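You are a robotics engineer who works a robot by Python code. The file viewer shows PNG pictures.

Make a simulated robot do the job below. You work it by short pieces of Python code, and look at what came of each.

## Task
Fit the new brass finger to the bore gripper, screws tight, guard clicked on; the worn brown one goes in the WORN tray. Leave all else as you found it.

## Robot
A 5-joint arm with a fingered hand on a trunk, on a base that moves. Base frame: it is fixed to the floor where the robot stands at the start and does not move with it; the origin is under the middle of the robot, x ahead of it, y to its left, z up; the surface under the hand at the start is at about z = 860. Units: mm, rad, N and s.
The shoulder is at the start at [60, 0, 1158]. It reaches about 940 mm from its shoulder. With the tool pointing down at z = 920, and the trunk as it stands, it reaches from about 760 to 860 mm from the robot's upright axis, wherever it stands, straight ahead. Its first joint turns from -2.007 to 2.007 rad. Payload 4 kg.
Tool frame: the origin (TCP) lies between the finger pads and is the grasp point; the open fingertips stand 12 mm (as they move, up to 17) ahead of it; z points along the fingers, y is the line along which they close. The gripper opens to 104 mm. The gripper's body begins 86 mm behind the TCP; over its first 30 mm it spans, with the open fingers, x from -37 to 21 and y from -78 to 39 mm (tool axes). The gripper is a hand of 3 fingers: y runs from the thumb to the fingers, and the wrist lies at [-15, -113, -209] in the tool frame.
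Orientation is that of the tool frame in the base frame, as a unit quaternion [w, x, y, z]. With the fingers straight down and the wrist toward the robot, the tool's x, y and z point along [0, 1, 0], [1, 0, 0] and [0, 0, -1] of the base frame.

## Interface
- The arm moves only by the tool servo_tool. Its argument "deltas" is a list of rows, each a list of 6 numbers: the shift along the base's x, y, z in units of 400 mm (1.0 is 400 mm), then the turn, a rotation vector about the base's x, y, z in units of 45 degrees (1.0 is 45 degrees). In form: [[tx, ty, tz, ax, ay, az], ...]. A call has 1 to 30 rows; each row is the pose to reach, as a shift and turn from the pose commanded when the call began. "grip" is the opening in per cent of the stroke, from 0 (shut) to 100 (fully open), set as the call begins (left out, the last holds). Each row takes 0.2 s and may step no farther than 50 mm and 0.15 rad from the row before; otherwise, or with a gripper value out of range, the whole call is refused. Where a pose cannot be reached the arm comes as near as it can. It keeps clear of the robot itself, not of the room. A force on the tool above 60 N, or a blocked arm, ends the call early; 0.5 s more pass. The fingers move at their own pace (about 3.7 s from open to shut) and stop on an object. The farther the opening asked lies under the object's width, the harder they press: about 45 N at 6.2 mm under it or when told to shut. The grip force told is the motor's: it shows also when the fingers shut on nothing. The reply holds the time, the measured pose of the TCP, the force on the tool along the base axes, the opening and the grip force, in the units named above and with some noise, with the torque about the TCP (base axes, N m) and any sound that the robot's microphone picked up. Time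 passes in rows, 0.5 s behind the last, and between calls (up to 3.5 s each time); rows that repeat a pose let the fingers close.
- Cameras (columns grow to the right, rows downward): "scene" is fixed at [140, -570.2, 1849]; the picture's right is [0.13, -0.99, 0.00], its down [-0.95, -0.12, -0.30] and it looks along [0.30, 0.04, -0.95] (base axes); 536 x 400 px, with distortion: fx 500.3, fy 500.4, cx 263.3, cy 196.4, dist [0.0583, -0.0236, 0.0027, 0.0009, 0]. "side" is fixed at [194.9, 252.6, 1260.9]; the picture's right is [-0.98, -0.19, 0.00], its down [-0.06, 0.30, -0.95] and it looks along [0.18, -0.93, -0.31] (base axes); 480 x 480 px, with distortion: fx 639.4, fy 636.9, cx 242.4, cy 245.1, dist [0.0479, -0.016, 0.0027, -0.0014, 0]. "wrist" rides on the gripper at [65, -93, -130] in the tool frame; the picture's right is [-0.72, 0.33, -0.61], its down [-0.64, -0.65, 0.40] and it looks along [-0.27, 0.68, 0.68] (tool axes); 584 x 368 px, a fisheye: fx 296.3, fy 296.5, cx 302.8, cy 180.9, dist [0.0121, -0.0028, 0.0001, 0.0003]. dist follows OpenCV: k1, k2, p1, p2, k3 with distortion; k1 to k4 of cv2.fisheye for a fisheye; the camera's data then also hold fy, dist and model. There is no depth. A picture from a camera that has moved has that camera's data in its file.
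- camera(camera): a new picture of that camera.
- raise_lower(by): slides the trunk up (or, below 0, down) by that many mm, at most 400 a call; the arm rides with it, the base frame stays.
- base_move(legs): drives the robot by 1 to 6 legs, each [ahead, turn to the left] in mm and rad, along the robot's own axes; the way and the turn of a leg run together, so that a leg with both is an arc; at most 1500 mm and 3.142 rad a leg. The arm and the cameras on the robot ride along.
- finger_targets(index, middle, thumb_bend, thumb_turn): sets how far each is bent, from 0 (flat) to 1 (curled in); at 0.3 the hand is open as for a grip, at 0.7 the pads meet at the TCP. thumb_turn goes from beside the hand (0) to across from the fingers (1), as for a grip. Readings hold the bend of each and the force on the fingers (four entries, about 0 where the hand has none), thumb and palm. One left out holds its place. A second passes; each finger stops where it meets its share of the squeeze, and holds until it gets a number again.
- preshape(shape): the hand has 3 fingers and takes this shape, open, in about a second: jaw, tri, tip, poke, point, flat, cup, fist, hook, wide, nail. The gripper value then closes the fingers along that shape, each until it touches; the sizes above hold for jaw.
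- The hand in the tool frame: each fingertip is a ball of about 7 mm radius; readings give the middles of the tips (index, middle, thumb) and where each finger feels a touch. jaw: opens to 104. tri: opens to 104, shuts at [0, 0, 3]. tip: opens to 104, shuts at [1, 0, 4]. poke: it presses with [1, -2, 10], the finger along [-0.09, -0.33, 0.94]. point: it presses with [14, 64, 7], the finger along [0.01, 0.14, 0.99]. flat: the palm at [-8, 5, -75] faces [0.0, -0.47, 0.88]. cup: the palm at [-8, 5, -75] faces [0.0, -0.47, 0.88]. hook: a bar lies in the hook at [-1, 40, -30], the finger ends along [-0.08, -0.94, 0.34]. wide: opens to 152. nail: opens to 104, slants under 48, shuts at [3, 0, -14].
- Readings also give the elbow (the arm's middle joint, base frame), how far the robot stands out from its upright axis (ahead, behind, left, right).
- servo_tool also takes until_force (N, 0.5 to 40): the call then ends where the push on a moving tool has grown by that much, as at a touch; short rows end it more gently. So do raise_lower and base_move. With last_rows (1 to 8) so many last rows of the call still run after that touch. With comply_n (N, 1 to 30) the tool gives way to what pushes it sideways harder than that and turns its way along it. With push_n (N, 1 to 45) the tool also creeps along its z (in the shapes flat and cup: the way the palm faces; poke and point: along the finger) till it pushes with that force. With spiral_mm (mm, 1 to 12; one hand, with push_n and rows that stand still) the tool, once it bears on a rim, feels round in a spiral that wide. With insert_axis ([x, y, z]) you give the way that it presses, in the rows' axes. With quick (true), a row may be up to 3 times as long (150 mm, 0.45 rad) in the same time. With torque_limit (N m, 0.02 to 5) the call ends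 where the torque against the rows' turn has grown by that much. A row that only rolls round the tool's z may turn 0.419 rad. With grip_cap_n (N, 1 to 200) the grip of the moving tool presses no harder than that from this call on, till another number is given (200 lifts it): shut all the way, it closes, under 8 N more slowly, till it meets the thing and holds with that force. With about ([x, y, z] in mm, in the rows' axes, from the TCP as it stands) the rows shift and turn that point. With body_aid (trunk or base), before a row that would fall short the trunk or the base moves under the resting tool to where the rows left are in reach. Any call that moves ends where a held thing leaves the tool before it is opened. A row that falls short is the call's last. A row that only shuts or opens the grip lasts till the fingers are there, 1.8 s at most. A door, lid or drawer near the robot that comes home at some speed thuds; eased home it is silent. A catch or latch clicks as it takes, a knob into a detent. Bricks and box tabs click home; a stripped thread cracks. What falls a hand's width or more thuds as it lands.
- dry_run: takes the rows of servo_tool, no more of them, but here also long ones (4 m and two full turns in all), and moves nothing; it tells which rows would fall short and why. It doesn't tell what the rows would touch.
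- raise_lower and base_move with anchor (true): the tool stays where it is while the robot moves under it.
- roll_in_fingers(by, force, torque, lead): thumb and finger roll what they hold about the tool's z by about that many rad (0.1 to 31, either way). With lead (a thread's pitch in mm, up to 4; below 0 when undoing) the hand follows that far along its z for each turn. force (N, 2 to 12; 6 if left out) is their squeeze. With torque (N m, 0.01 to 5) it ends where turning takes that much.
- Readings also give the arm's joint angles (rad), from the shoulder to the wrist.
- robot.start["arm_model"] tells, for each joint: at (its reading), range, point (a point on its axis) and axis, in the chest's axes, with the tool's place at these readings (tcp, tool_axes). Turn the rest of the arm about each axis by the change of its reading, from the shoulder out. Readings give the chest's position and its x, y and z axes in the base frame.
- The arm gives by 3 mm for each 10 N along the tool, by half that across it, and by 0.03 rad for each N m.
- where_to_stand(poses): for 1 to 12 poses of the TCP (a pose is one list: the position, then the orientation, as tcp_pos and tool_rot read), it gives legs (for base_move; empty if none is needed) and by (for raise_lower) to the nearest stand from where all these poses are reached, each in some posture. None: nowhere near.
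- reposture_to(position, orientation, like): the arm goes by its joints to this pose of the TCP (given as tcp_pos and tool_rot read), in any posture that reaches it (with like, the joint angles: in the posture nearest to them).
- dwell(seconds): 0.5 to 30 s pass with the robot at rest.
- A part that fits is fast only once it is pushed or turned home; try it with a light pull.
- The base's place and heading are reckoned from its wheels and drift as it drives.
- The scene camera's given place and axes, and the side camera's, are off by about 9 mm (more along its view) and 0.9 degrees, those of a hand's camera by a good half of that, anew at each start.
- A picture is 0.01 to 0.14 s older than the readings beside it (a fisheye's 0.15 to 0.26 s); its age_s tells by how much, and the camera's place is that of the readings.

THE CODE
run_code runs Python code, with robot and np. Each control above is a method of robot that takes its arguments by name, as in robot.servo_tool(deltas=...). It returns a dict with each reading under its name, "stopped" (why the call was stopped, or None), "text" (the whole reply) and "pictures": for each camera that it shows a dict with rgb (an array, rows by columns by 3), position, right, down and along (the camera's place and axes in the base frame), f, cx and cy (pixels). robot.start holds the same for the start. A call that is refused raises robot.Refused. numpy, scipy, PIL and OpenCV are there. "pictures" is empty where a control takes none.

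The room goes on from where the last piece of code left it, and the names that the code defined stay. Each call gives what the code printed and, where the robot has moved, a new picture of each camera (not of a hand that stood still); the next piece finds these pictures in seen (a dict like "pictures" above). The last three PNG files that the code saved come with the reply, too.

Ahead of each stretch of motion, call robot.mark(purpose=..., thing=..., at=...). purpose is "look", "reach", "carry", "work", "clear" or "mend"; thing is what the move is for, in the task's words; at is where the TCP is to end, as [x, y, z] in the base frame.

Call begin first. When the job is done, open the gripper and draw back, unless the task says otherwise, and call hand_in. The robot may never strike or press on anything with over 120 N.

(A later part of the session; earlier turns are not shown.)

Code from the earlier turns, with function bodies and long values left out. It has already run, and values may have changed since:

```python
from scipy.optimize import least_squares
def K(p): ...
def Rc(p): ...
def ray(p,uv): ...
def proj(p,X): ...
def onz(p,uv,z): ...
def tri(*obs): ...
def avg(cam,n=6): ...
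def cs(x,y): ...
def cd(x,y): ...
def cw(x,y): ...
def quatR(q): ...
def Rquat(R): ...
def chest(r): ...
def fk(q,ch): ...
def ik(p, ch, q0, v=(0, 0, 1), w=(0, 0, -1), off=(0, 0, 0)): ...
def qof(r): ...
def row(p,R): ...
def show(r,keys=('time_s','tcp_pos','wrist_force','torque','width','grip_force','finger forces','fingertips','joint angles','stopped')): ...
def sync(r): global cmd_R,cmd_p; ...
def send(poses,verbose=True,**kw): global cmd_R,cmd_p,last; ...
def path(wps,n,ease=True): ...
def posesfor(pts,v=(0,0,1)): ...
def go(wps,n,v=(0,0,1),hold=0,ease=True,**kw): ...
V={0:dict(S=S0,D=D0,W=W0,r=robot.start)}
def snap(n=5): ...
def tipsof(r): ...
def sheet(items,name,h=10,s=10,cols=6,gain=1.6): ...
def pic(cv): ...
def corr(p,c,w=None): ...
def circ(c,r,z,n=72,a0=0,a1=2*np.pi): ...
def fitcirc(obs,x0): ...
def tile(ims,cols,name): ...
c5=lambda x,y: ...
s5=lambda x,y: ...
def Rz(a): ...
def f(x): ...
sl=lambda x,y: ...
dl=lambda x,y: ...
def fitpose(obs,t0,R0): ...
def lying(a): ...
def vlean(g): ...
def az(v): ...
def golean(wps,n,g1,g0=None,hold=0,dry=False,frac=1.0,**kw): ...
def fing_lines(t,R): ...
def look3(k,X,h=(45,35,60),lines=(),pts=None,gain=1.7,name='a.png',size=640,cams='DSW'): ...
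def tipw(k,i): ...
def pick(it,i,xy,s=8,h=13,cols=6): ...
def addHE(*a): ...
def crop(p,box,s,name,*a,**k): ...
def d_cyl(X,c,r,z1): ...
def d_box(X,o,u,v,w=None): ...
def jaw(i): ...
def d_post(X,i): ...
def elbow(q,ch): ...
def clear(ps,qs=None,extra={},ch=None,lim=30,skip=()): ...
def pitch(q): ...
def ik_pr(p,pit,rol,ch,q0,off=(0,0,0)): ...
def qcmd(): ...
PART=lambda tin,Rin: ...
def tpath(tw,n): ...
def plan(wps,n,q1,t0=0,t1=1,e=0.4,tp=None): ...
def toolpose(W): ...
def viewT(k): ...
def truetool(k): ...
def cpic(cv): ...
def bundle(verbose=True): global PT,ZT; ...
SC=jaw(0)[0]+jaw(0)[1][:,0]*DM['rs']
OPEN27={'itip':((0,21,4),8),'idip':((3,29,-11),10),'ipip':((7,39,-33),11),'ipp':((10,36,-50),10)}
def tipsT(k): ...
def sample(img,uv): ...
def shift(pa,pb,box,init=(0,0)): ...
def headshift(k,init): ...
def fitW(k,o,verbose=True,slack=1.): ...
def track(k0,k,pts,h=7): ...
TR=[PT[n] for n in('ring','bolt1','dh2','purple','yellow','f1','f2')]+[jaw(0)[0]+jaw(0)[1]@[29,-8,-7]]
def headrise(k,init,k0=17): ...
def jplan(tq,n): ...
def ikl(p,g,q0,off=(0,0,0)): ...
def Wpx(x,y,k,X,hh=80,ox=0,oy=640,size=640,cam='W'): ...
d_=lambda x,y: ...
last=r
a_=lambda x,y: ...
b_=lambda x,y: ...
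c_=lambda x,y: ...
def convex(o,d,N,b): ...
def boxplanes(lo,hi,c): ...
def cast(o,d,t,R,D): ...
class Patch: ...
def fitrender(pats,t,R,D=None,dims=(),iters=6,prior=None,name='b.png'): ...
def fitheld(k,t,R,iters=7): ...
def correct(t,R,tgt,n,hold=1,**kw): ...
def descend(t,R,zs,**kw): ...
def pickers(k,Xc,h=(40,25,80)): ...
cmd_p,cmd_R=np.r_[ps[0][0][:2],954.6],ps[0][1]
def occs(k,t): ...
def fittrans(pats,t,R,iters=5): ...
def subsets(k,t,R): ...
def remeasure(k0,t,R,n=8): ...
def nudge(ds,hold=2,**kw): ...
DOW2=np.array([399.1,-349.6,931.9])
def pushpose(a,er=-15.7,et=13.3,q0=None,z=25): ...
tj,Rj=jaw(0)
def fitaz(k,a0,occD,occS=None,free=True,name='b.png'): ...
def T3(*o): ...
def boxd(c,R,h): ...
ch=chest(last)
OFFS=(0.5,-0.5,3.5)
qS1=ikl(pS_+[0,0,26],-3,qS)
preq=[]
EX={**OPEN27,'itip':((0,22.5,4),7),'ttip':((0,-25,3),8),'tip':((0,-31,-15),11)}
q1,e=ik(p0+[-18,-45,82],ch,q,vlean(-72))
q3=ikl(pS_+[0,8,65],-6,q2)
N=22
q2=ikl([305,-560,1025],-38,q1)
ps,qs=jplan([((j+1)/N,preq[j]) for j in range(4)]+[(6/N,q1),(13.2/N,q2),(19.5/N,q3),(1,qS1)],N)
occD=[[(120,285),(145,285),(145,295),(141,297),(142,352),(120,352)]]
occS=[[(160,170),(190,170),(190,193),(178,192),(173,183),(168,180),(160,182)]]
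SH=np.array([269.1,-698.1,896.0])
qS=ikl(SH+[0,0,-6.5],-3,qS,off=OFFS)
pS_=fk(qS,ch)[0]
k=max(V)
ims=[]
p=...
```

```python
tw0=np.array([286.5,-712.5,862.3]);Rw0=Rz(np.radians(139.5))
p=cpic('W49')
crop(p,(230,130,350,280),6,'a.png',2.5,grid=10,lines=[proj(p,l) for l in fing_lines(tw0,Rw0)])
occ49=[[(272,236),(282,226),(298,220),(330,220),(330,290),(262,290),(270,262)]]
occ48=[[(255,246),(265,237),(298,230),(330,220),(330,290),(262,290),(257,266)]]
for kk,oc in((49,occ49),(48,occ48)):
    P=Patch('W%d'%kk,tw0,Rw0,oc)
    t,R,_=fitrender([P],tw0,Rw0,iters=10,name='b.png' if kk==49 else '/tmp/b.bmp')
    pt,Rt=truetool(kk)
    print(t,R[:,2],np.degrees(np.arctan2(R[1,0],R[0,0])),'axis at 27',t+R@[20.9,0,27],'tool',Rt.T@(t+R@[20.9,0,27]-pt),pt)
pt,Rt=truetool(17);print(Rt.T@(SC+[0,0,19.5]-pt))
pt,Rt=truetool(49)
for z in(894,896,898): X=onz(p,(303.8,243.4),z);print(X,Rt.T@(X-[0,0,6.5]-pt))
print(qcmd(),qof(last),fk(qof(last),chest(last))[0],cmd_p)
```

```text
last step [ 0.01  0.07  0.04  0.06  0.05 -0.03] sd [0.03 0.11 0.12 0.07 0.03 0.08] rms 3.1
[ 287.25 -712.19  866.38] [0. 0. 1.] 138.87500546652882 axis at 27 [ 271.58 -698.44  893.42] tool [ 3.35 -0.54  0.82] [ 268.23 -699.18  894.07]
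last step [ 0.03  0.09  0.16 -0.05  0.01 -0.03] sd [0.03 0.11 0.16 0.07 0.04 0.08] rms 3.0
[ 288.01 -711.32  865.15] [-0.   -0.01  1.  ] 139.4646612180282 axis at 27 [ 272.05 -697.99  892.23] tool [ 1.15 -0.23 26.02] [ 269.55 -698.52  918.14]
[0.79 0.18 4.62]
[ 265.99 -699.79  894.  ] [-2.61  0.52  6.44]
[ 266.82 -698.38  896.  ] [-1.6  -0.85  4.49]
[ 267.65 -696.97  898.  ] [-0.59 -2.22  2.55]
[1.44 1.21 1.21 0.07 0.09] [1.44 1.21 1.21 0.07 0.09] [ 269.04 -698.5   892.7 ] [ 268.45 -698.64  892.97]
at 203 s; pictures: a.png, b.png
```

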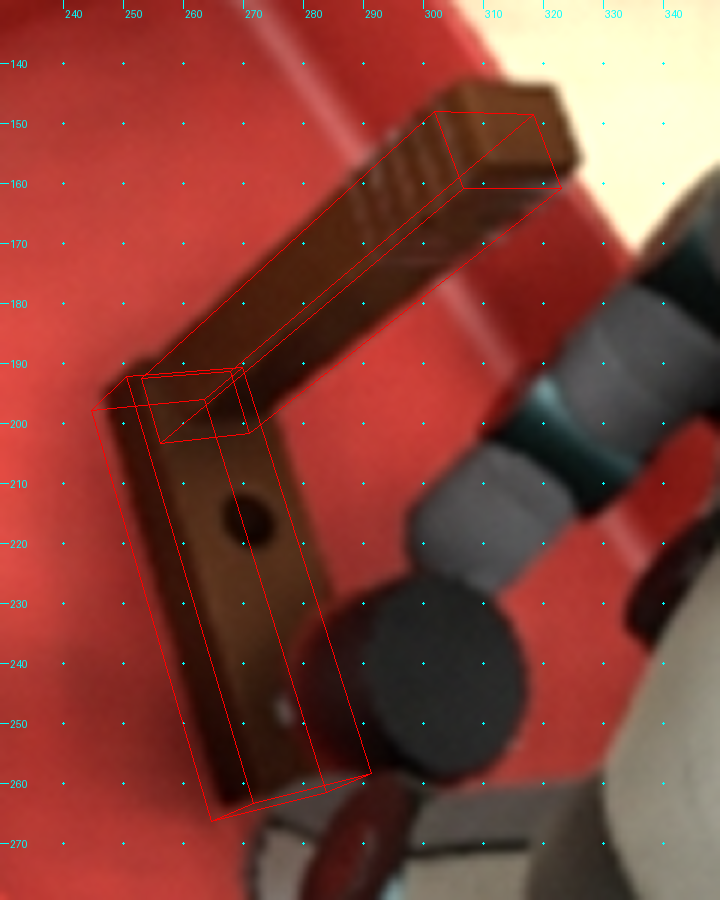

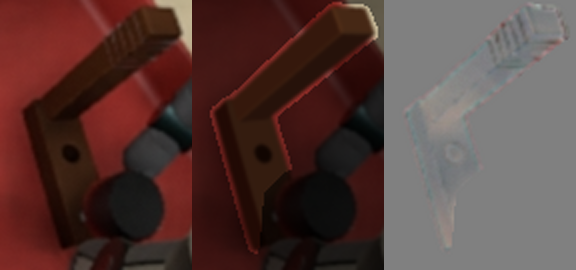

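```python
d=cmd_R@[-0.7,-1.3,-0.5]
r=nudge([d],hold=4,grip=0,grip_cap_n=6)
print(r['fingertips'],r['touch'],r['width'],r['grip_force'])
snap();k=max(V)
p=cpic('W%d'%k);crop(p,(230,130,350,300),6,'a.png',2.5,grid=10)
```

```text
time_s: 204.7 | tcp_pos: [267.4, -698.4, 892.7] | wrist_force: [0.2, 0.4, 0.2] | torque: [-0.01, 0.02, 0.01] | width: 16.7 | grip_force: 5.6 | finger forces: [5.2, 0.1, 0.0, 0.0, 4.9, 0.0] | fingertips: [[0.2, 15.7, 4.1], [-8.5, -4.2, -53.6], [0.0, -14.3, 3.4]] | joint angles: [1.443, 1.208, 0.0, 1.22, 0.0, 0.07, 0.087] | stopped: None
   >> mean force: [0.22, 0.09, -0.33]
   >> touch: [[0.4, 11.3, 4.1], -, [1.0, -8.7, 3.0]]
   >> joints allow a turn about the tool's z of: [0.0, 0.0]
[[0.2, 15.7, 4.1], [-8.5, -4.2, -53.6], [0.0, -14.3, 3.4]] [[0.4, 11.3, 4.1], None, [1.0, -8.7, 3.0]] 16.7 5.6
view 50
at 205 s; pictures: scene, wrist, side, a.png
```

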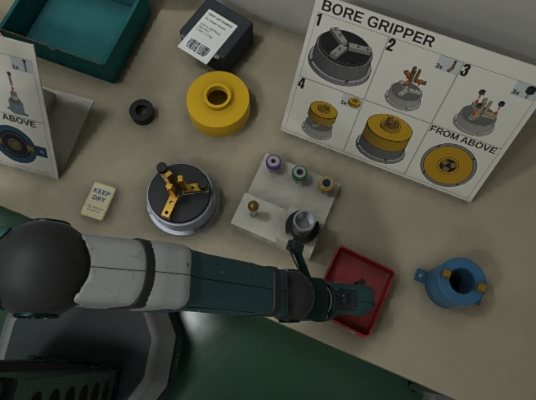

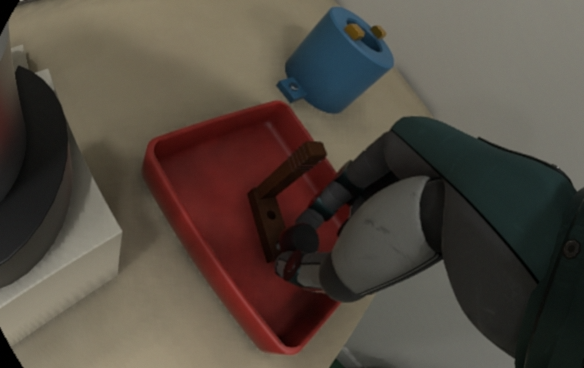

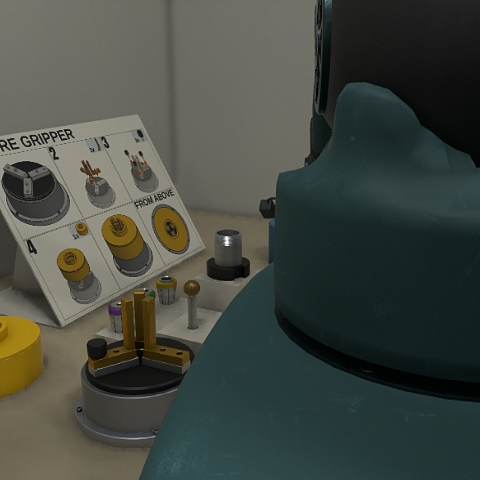

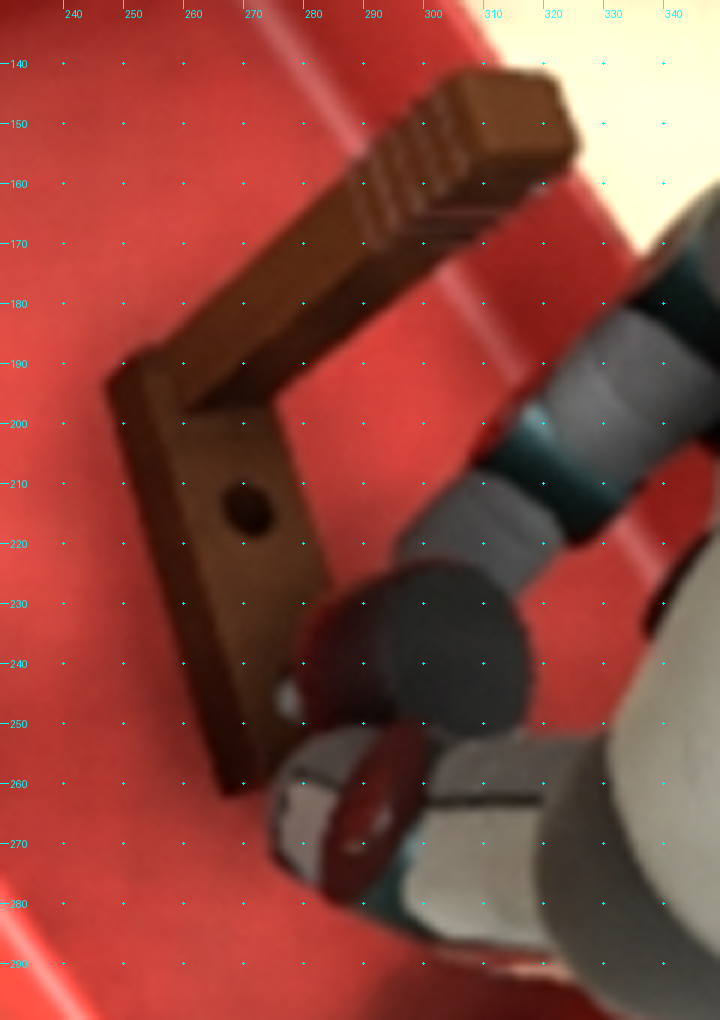

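```python
robot.mark(purpose='carry',thing='screw',at=[378.3,-344.6,958.5])
r=nudge([np.array([-.05,.02,1])*z for z in(2,5,9,14,20)],hold=1)
snap();k=max(V)
p=cpic('W%d'%k);crop(p,(220,130,350,300),6,'a.png',2.5,grid=10)
crop(p,(255,215,325,270),14,'b.png',3,grid=5)
```

```text
time_s: 206.1 | tcp_pos: [265.8, -696.9, 913.1] | wrist_force: [-0.1, -1.3, -1.0] | torque: [0.0, 0.0, 0.01] | width: 16.7 | grip_force: 6.0 | finger forces: [5.1, 0.1, 0.0, 0.1, 5.1, 0.0] | fingertips: [[0.2, 15.7, 4.1], [-8.1, -3.0, -57.9], [0.0, -14.3, 3.4]] | joint angles: [1.445, 1.161, 0.0, 1.25, 0.0, 0.086, 0.087] | stopped: None
   >> touch: [[-1.1, 11.5, 3.5], -, [0.4, -8.6, 3.0]]
   >> joints allow a turn about the tool's z of: [0.0, 0.0]
view 51
at 206 s; pictures: scene, wrist, side, a.png, b.png
```

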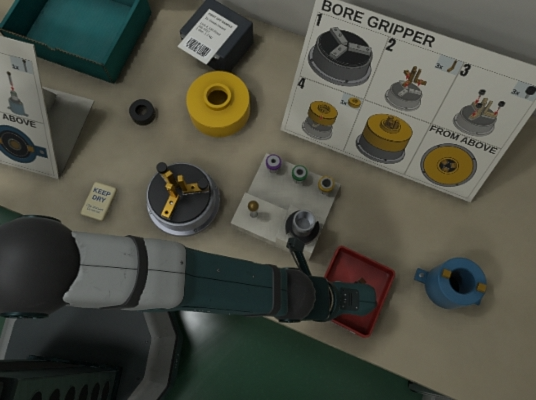

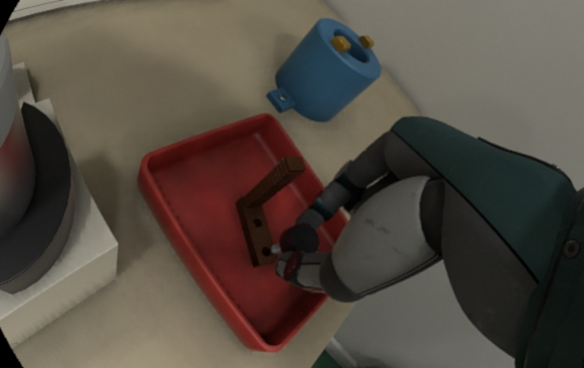

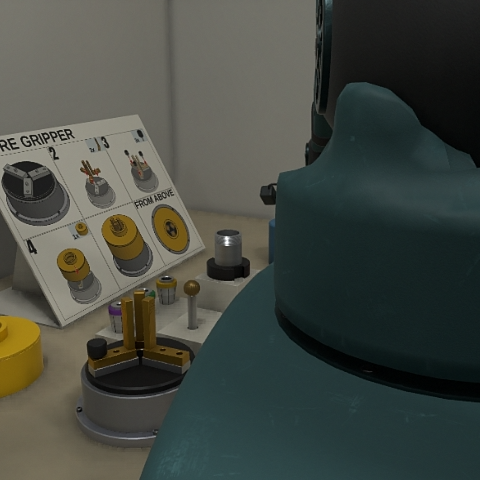

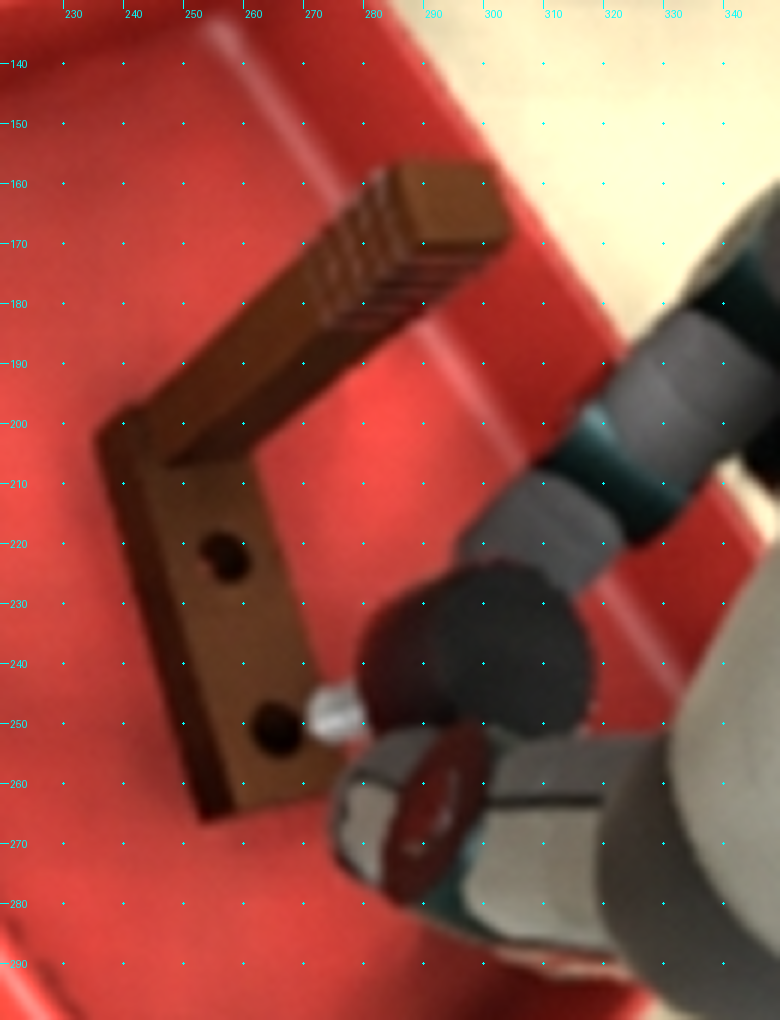

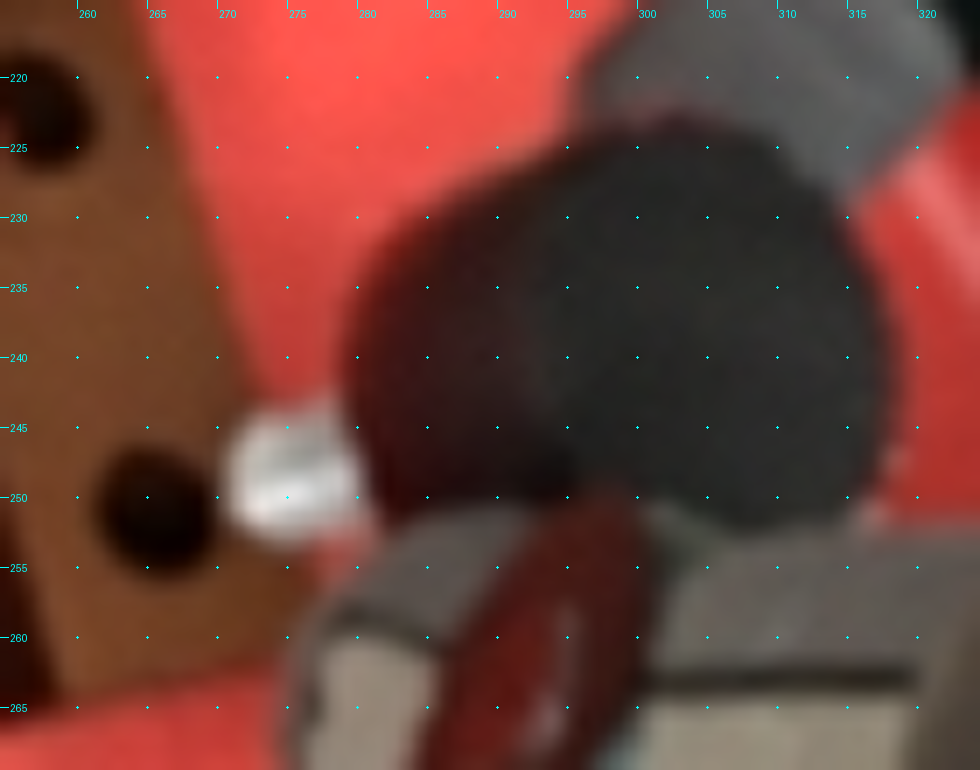

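```python
def screw_in_hand(k,top,tip,L=32.5,ymid=None):
    p=cpic('W%d'%k);pt,Rt=truetool(k);ft=np.array(V[k]['r']['fingertips']);mid=(ft[0]+ft[2])/2
    def f(x):
        A=x[:3];u=np.array([x[3],x[4],1]);u/=np.linalg.norm(u);B=A+L*u;M=A+u*(mid[2]-A[2])/u[2]
        return np.r_[(proj(p,pt+Rt@A)-top)/.4,(proj(p,pt+Rt@B)-tip)/.4,(M[1]-mid[1])/.5,(M[0]-mid[0])/1.0]
    s=least_squares(f,[0,0,-4,0,0]);x=s.x;u=np.array([x[3],x[4],1]);u/=np.linalg.norm(u)
    print(L,'top',x[:3],'tip',x[:3]+L*u,'tilt deg',np.degrees(x[3:]),s.fun.round(1));return x[:3],u
for L in(31,32,33,34): screw_in_hand(51,(305.3,238.3),(274.3,248.5),L)
ch=chest(last)
qA=ikl(SC+[0,0,10+8],-1.5,np.array([1.05,.6,2.44,-.55,0]),off=(1,2,28.5));pA=fk(qA,ch)[0];print(qA,pA)
ps,qs=plan([(.2,cmd_p+[-3,22,42]),(.5,[305,-520,1002]),(.8,pA+[-22,-25,17]),(1,pA)],18,qA)
SCR={'stip':((1,2,26),4)}
clear(ps,qs,SCR,lim=40);print(np.array(qs).max(0))
for p_,_ in ps:print(p_)
```

```text
31 top [ 0.44  0.75 -4.56] tip [ 2.35  1.2  26.37] tilt deg [3.54 0.84] [0.1 0.2 0.  0.1 0.3 0.9]
32 top [ 0.56  0.58 -4.79] tip [ 2.04  1.67 27.16] tilt deg [2.65 1.94] [0.1 0.2 0.  0.1 0.3 0.9]
33 top [ 0.68  0.42 -5.01] tip [ 1.73  2.12 27.92] tilt deg [1.82 2.96] [0.1 0.2 0.  0.1 0.3 0.9]
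34 top [ 0.79  0.26 -5.23] tip [ 1.42  2.57 28.68] tilt deg [1.06 3.9 ] [0.1 0.2 0.  0.1 0.3 0.9]
[ 1.05  0.53  2.47 -0.51  0.04] [ 376.13 -343.45  978.41]
max step 36.8 0.045
{'table': (29.1, 'stip', 0), 'body': (24.4, 'stip', 17), 'post1': (17.3, 'ipip', 17), 'post2': (30.9, 'ipip', 17), 'holder': (34.3, 'stip', 6), 'tray': (1.4, 'stip', 0), 'post0': (9.3, 'ipip', 17), 'wpost': (13.8, 'idip', 0)}
[1.45 1.14 2.47 0.08 0.09]
[ 266.08 -694.77  919.34]
[ 264.9  -688.93  932.97]
[ 263.87 -680.64  948.15]
[ 264.07 -670.02  959.6 ]
[ 268.31 -649.34  970.89]
[ 275.96 -620.02  982.27]
[ 285.59 -586.03  992.24]
[ 295.75 -551.36  999.31]
[ 305. -520. 1002.]
[ 313.86 -489.11 1001.71]
[ 323.45 -455.53 1000.9 ]
[ 333.23 -422.76  999.65]
[ 342.63 -394.32  998.06]
[ 351.12 -373.72  996.2 ]
[ 358.77 -362.14  993.31]
[ 366.87 -352.74  987.32]
[ 373.43 -346.02  981.21]
[ 376.13 -343.45  978.41]
at 206 s; pictures: none, as the robot has not moved
```

```python
r=send(ps+[ps[-1]]*2)
snap();k=max(V)
look3(k,SC+[0,0,22],h=(32,25,40),name='a.png',gain=2.2,pts=[SC+[0,0,10],SC+[0,0,18],SC+[0,0,51]])
```

```text
time_s: 210.2 | tcp_pos: [375.6, -344.5, 978.2] | wrist_force: [0.3, -0.3, -0.2] | torque: [0.0, -0.01, 0.03] | width: 16.7 | grip_force: 5.8 | finger forces: [5.1, 0.0, 0.0, 0.0, 5.2, 0.0] | fingertips: [[0.2, 15.7, 4.1], [-8.1, -3.0, -57.9], [1.6, -15.2, 3.4]] | joint angles: [1.051, 0.536, 0.0, 2.466, 0.0, -0.508, 0.045] | stopped: None
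   >> mean force: [-0.05, 0.31, -0.47]
   >> touch: [[-0.5, 11.9, 3.8], -, [0.5, -9.5, 3.3]]
   >> joints allow a turn about the tool's z of: [0.0, 0.0]
view 52
at 210 s; pictures: scene, wrist, side, a.png
```

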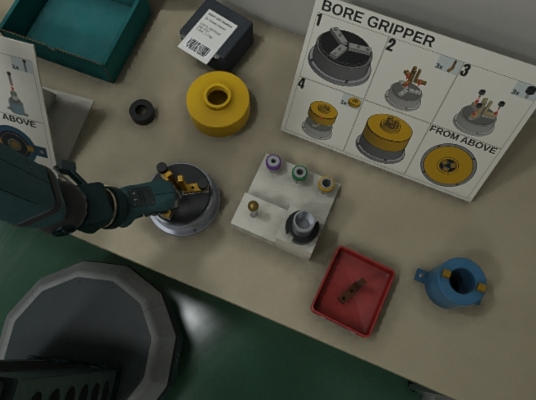

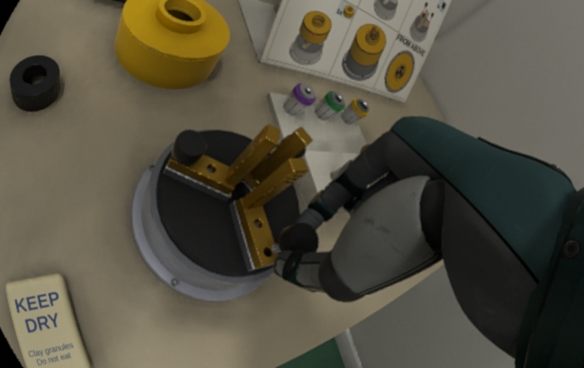

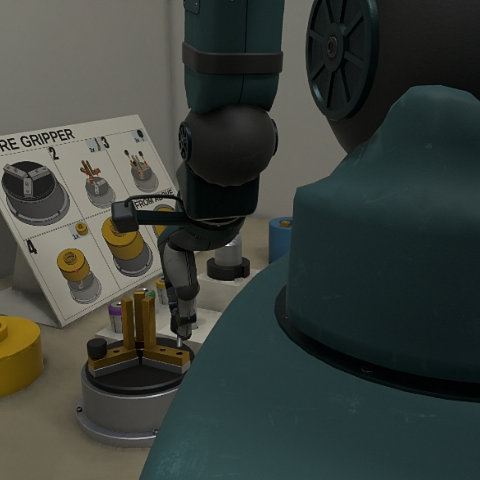

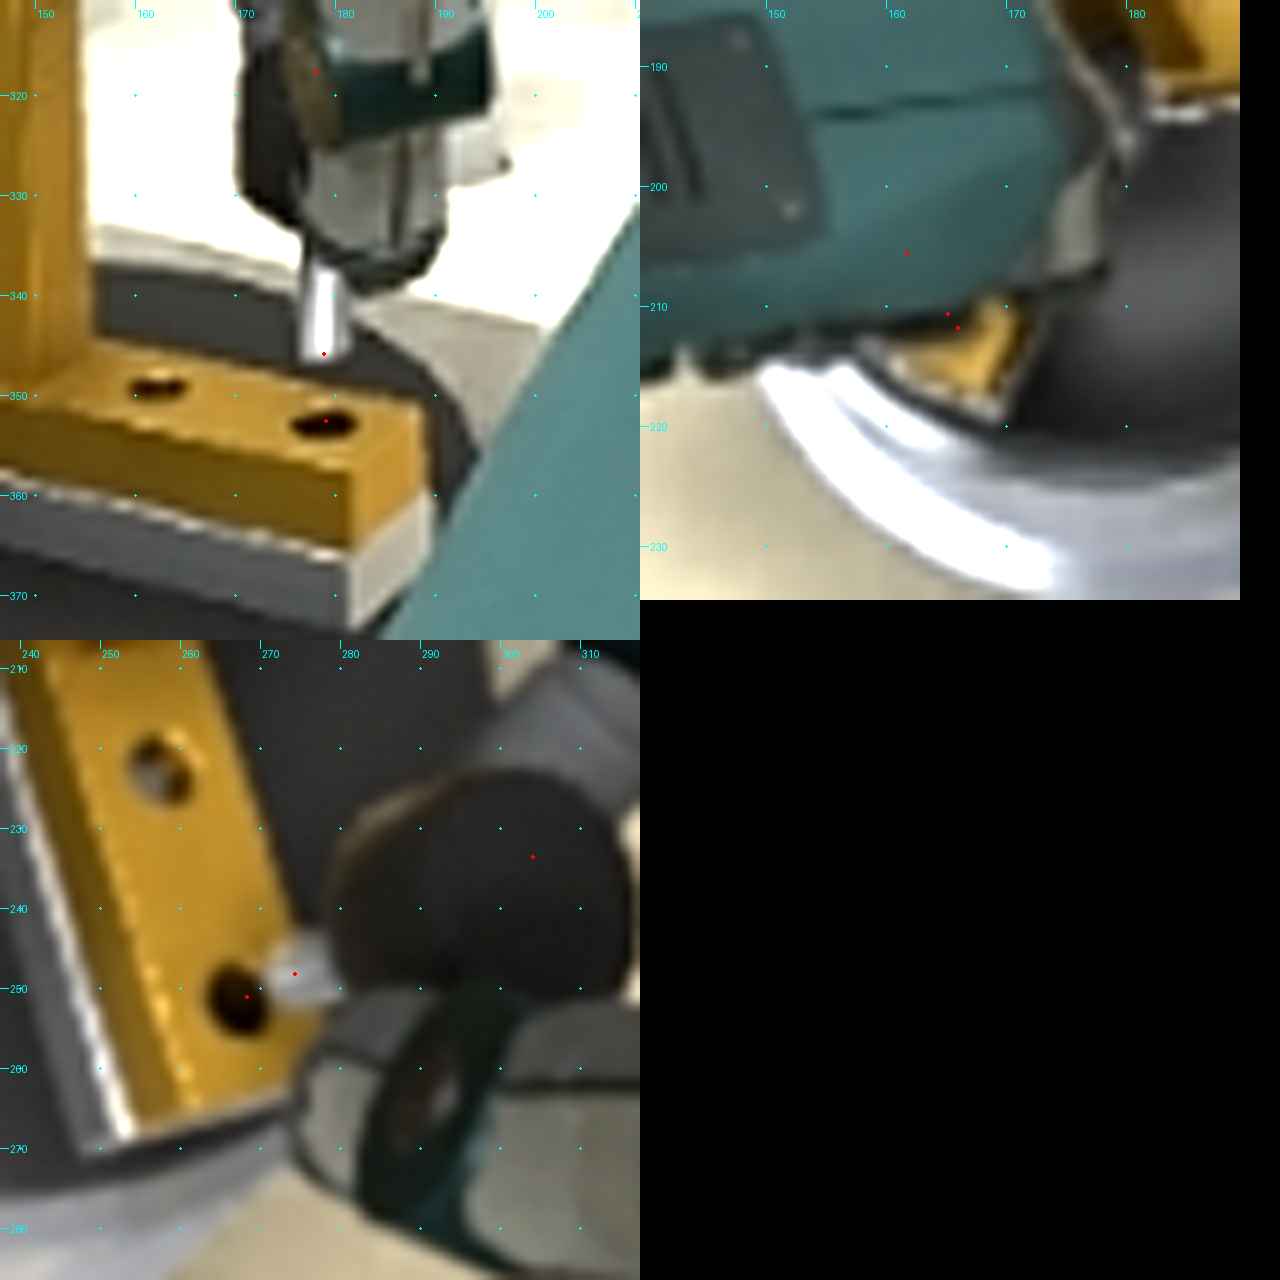

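```python
ims=[crop(cpic('W52'),(255,215,325,265),14,'/tmp/t.png',3,grid=5),crop(cpic('D52'),(165,310,200,360),14,'/tmp/t.png',1.6,grid=5)]
tile(ims,1,'a.png')
Hh=T3(('D52',(178.9,352.9)),('W52',(267.2,251.5)));Tp=T3(('D52',(179.0,345.6)),('W52',(273.9,247.9)));Top=T3(('D52',(179.1,317.8)),('W52',(303.8,237.6)))
print(Hh,Tp,Top,Tp[0]-Hh[0],Top[0]-Tp[0],cmd_R.T@(Top[0]-Tp[0]))
```

```text
(array([ 378.69, -343.45,  942.03]), [array([-0.1,  0. ]), array([0.2, 0.1])]) (array([ 378.72, -344.15,  950.26]), [array([-0.2,  0.1]), array([0.4, 0.2])]) (array([ 376.83, -341.9 ,  983.98]), [array([-0.1,  0. ]), array([0.2, 0.1])]) [ 0.03 -0.7   8.23] [-1.89  2.24 33.72] [  0.26  -2.87 -33.73]
at 210 s; pictures: a.png
```

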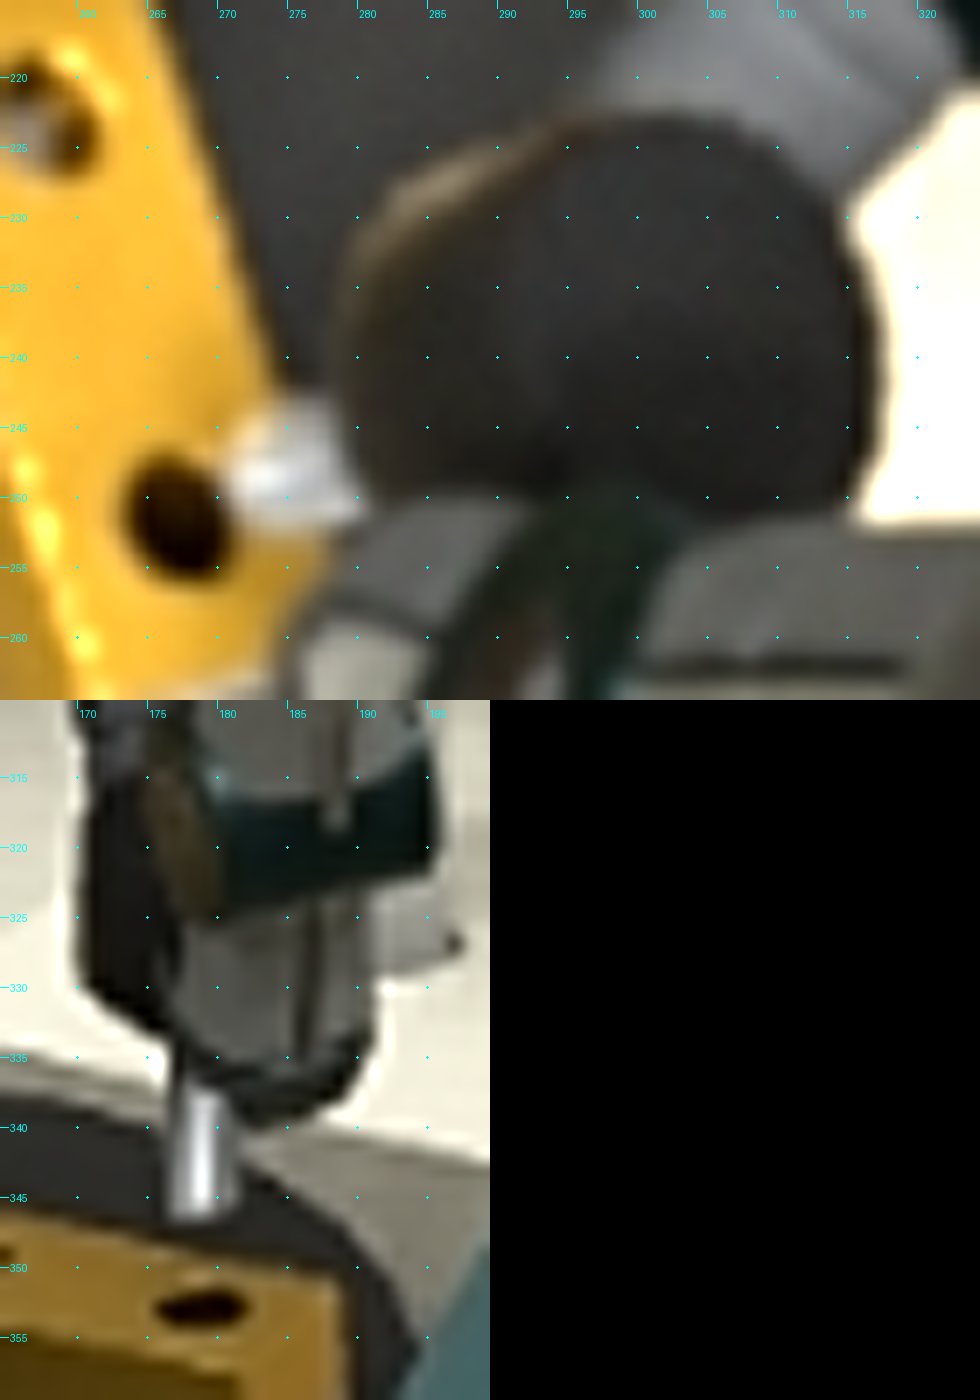

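```python
tipw=SC+[0,0,10]+(Tp[0]-Hh[0]);TOFF=cmd_R.T@(tipw-cmd_p);print(TOFF)
v0=cmd_R.T@[0,0,-1.];v1=np.array([-0.012,0.052,1]);v1/=np.linalg.norm(v1)
q=qcmd();ps=[];qs=[]
for z,f in((16.5,.5),(14.5,1),(12.5,1),(10.5,1),(8.5,1),(6.5,1),(4.5,1)):
    v=v0+(v1-v0)*f;v/=np.linalg.norm(v);X=np.r_[tipw[:2]+(SC[:2]-tipw[:2])*f,SC[2]+z]
    q,e=ik(X,ch,q,v,off=TOFF);assert e<.1;ps.append(fk(q,ch));qs.append(q)
q,e=ik(SC+[0,0,-7],ch,q,v,off=TOFF);print(q,fk(q,ch)[0]);clear([fk(q,ch)],[q],OPEN27)
clear(ps,qs)
r=send(ps,until_force=2.5)
snap();k=max(V)
look3(k,SC+[0,0,22],h=(32,25,40),name='a.png',gain=2.2,cams='DW')
```

```text
[ 0.71  2.63 28.26]
[ 1.05  0.61  2.41 -0.48  0.02] [ 377.13 -343.9   953.29]
{'body': (16.2, 'itip', 0), 'post1': (10.2, 'ipp', 0), 'post2': (26.8, 'ipp', 0), 'post0': (5.4, 'ipp', 0)}
{'body': (28.3, 'itip', 6), 'post1': (12.3, 'ipip', 6), 'post2': (27.9, 'ipip', 4), 'post0': (5.1, 'ipip', 4)}
time_s: 212.0 | tcp_pos: [377.0, -345.0, 964.8] | wrist_force: [0.6, -1.0, 0.3] | torque: [0.0, -0.02, 0.0] | width: 16.8 | grip_force: 5.9 | finger forces: [5.1, 0.1, 0.0, 0.0, 5.1, 0.0] | fingertips: [[0.2, 15.7, 4.1], [-8.1, -3.0, -57.9], [0.3, -14.8, 3.7]] | joint angles: [1.047, 0.574, 0.0, 2.423, 0.0, -0.447, 0.026] | stopped: None
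   >> touch: [[-0.4, 11.3, 3.7], -, [-0.5, -9.3, 3.2]]
   >> joints allow a turn about the tool's z of: [0.0, 0.0]
view 53
at 212 s; pictures: scene, wrist, side, a.png
```

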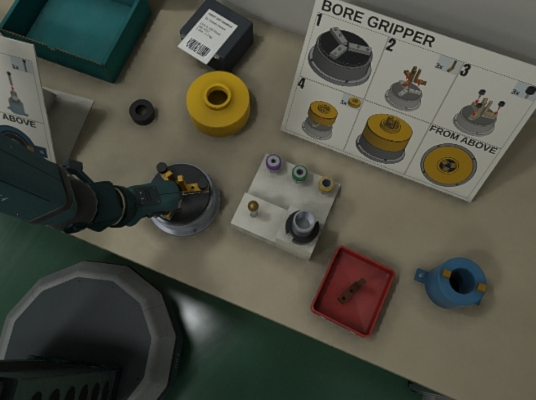

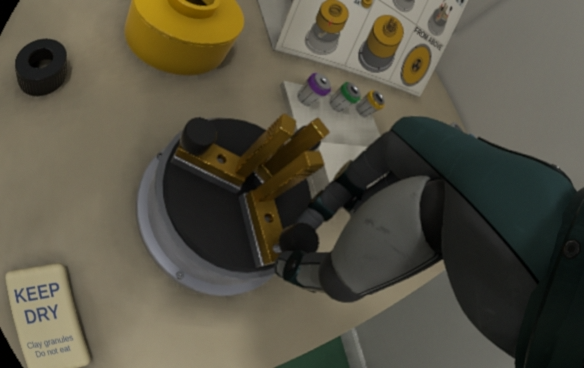

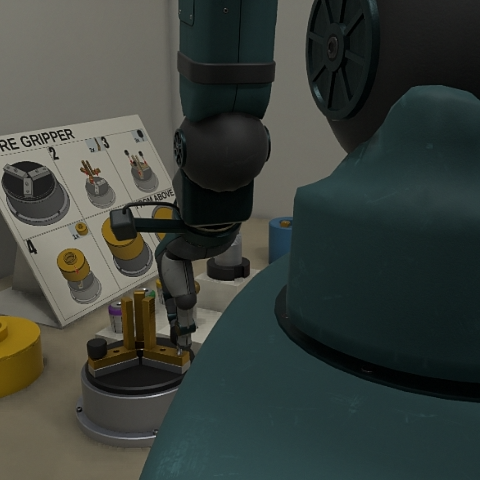

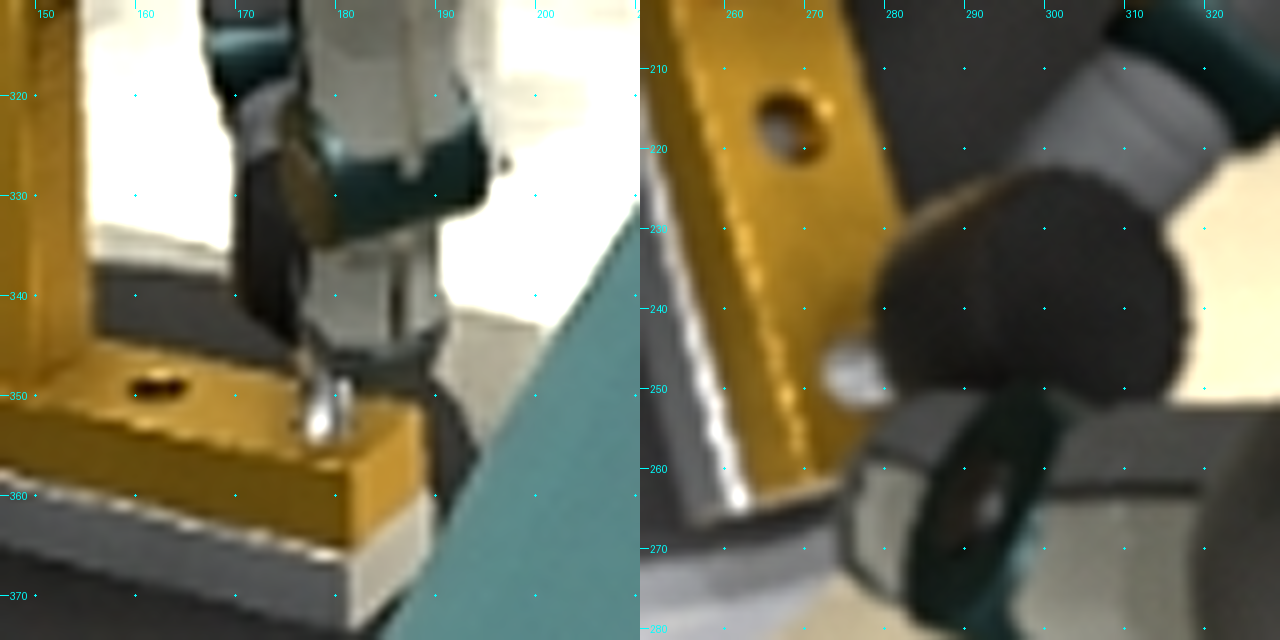

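```python
r=nudge([[0,0,-z] for z in(1.7,3.2,4.5,5.7,6.8,7.8,8.8,9.8)],hold=0,until_force=2.5)
print(r['text'])
snap();k=max(V)
look3(k,SC+[0,0,22],h=(32,25,40),name='a.png',gain=2.2,cams='DW')
```

```text
time_s: 214.0 | tcp_pos: [376.6, -344.0, 957.9] | wrist_force: [1.3, -0.3, -2.4] | torque: [0.0, 0.01, 0.02] | width: 16.5 | grip_force: 5.5 | finger forces: [5.1, 0.0, 0.0, 0.0, 4.7, 0.0] | fingertips: [[0.2, 15.7, 4.1], [-8.1, -3.0, -57.9], [0.3, -14.8, 3.7]] | joint angles: [1.047, 0.597, 0.0, 2.417, 0.0, -0.466, 0.026] | stopped: stopped in row 7: the force on the tool changed by as much as was asked; the commanded pose now lies on the row's line, as far along as the tool got
   >> touch: [[0.0, 11.1, 4.0], -, [-0.5, -9.5, 2.8]]
   >> joints allow a turn about the tool's z of: [0.0, 0.0]
   >> stopped in row 7: the force on the tool changed by as much as was asked; the commanded pose now lies on the row's line, as far along as the tool got
time_s: 214.0
tcp_pos: [376.6, -344.0, 957.9]
tool_rot: [-0.027, 0.968, 0.248, 0.001]
wrist_force: [1.3, -0.3, -2.4]
torque: [0.0, 0.01, 0.02]
width: 16.5
grip_force: 5.5
shape: tip
bend: [0.62, 1.0, 0.64, 1.0]
finger forces: [5.1, 0.0, 0.0, 0.0, 4.7, 0.0]
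fingertips: [[0.2, 15.7, 4.1], [-8.1, -3.0, -57.9], [0.3, -14.8, 3.7]]
touch: [[0.0, 11.1, 4.0], -, [-0.5, -9.5, 2.8]]
joint angles: [1.047, 0.597, 0.0, 2.417, 0.0, -0.466, 0.026]
elbow: [272.9, -193.9, 1519.8]
joints allow a turn about the tool's z of: [0.0, 0.0]
trunk travel left (down, up): [-773.0, 217.0]
robot x, y, heading: [101.1, -0.7, -0.002]
stands out: [317.0, 286.0, 326.0, 396.0]
chest position: [100.6, 0.0, 1259.7]
chest axes: [[1.0, 0.0001, -0.0002], [-0.0001, 1.0, 0.0001], [0.0002, -0.0001, 1.0]]
stopped in row 7: the force on the tool changed by as much as was asked; the commanded pose now lies on the row's line, as far along as the tool got
view 54
at 214 s; pictures: scene, wrist, side, a.png
```

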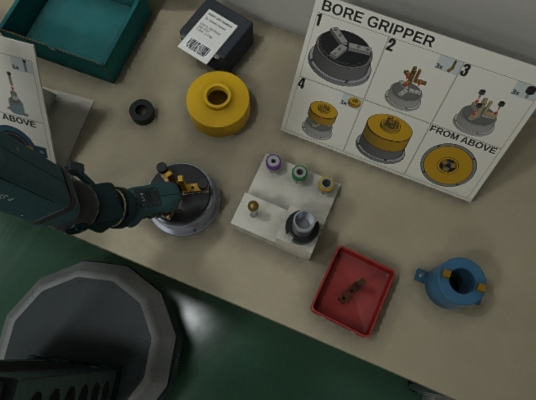

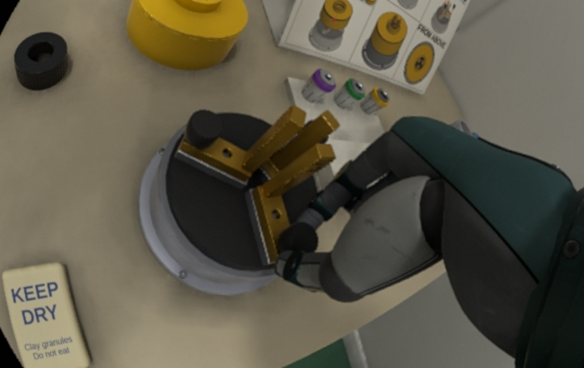

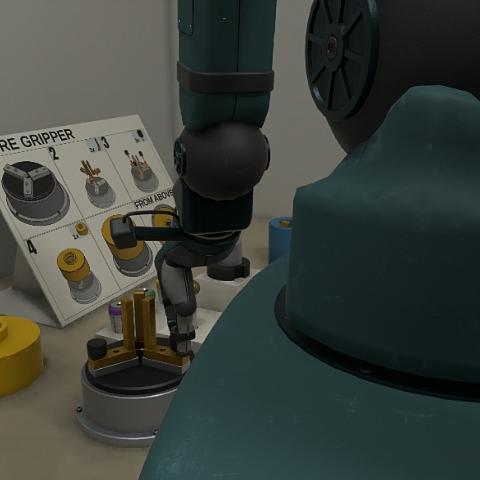

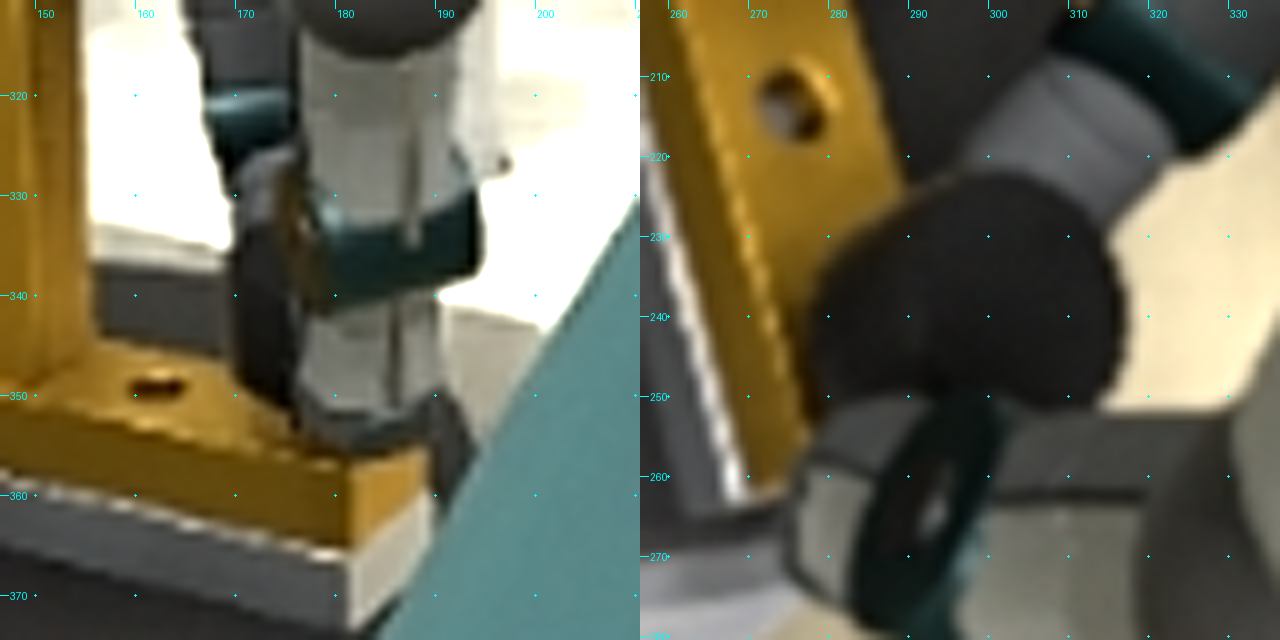

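```python
print(TR)
robot.mark(purpose='work',thing='screw',at=[377.2,-344.0,955.0])
r=robot.roll_in_fingers(by=6.3,force=6);last=r;print(r['text'])
snap();k=max(V)
look3(k,SC+[0,0,22],h=(32,25,40),name='a.png',gain=2.2,cams='DW')
for kk in(54,k):
    fitW(kk,track(17,kk,TR));print(kk,headrise(kk,3))
```

```text
[array([ 611.66, -235.08,  884.1 ]), array([ 391.62, -295.46,  875.01]), array([ 447.18, -336.53,  941.44]), array([ 521.54, -531.56,  909.41]), array([ 488.21, -642.88,  909.45]), array([ 430.02, -369.93,  998.9 ]), array([ 436.73, -348.2 ,  998.68]), array([ 372.71, -334.56,  924.94])]
time_s: 234.5
tcp_pos: [376.1, -343.8, 958.3]
tool_rot: [-0.027, 0.968, 0.248, 0.001]
wrist_force: [0.2, -0.5, 1.6]
torque: [-0.05, -0.01, 0.0]
width: 23.7
grip_force: 0.1
shape: tip
bend: [0.6, 0.96, 0.64, 1.0]
finger forces: [0.0, 0.0, 0.1, 0.0, 0.0, 0.1]
fingertips: [[5.5, 19.4, 3.7], [-8.1, -3.0, -49.8], [-4.7, -17.9, 3.1]]
joint angles: [1.047, 0.597, 0.0, 2.417, 0.0, -0.466, 0.026]
elbow: [269.4, -193.3, 1522.7]
trunk travel left (down, up): [-773.0, 217.0]
robot x, y, heading: [101.1, -0.7, -0.002]
stands out: [317.0, 286.0, 326.0, 396.0]
chest position: [100.3, 0.1, 1259.7]
chest axes: [[1.0, 0.0, 0.0], [0.0, 1.0, 0.0], [0.0, 0.0, 1.0]]
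fingers rolled: 6.353
strokes: 10
view 55
DW 54 [-0.09 -0.05  0.65  3.24  0.6   2.83] res [-0.5  0.3 -0.1 -0.3 -0.  -0.3  0.   0.1  0.1  0.1  0.   0.1  0.1  0.1  0.1 -0. ]
54 [ 3.94 -2.  ]
DW 55 [-0.06 -0.02  0.64  2.97  0.73  2.44] res [-0.5  0.2  0.1 -0.1 -0.  -0.2 -0.1  0.1  0.1  0.2  0.1 -0.1  0.1  0.2 -0.2 -0.1]
55 [ 2.23 -1.61]
at 234 s; pictures: scene, wrist, side, a.png
```

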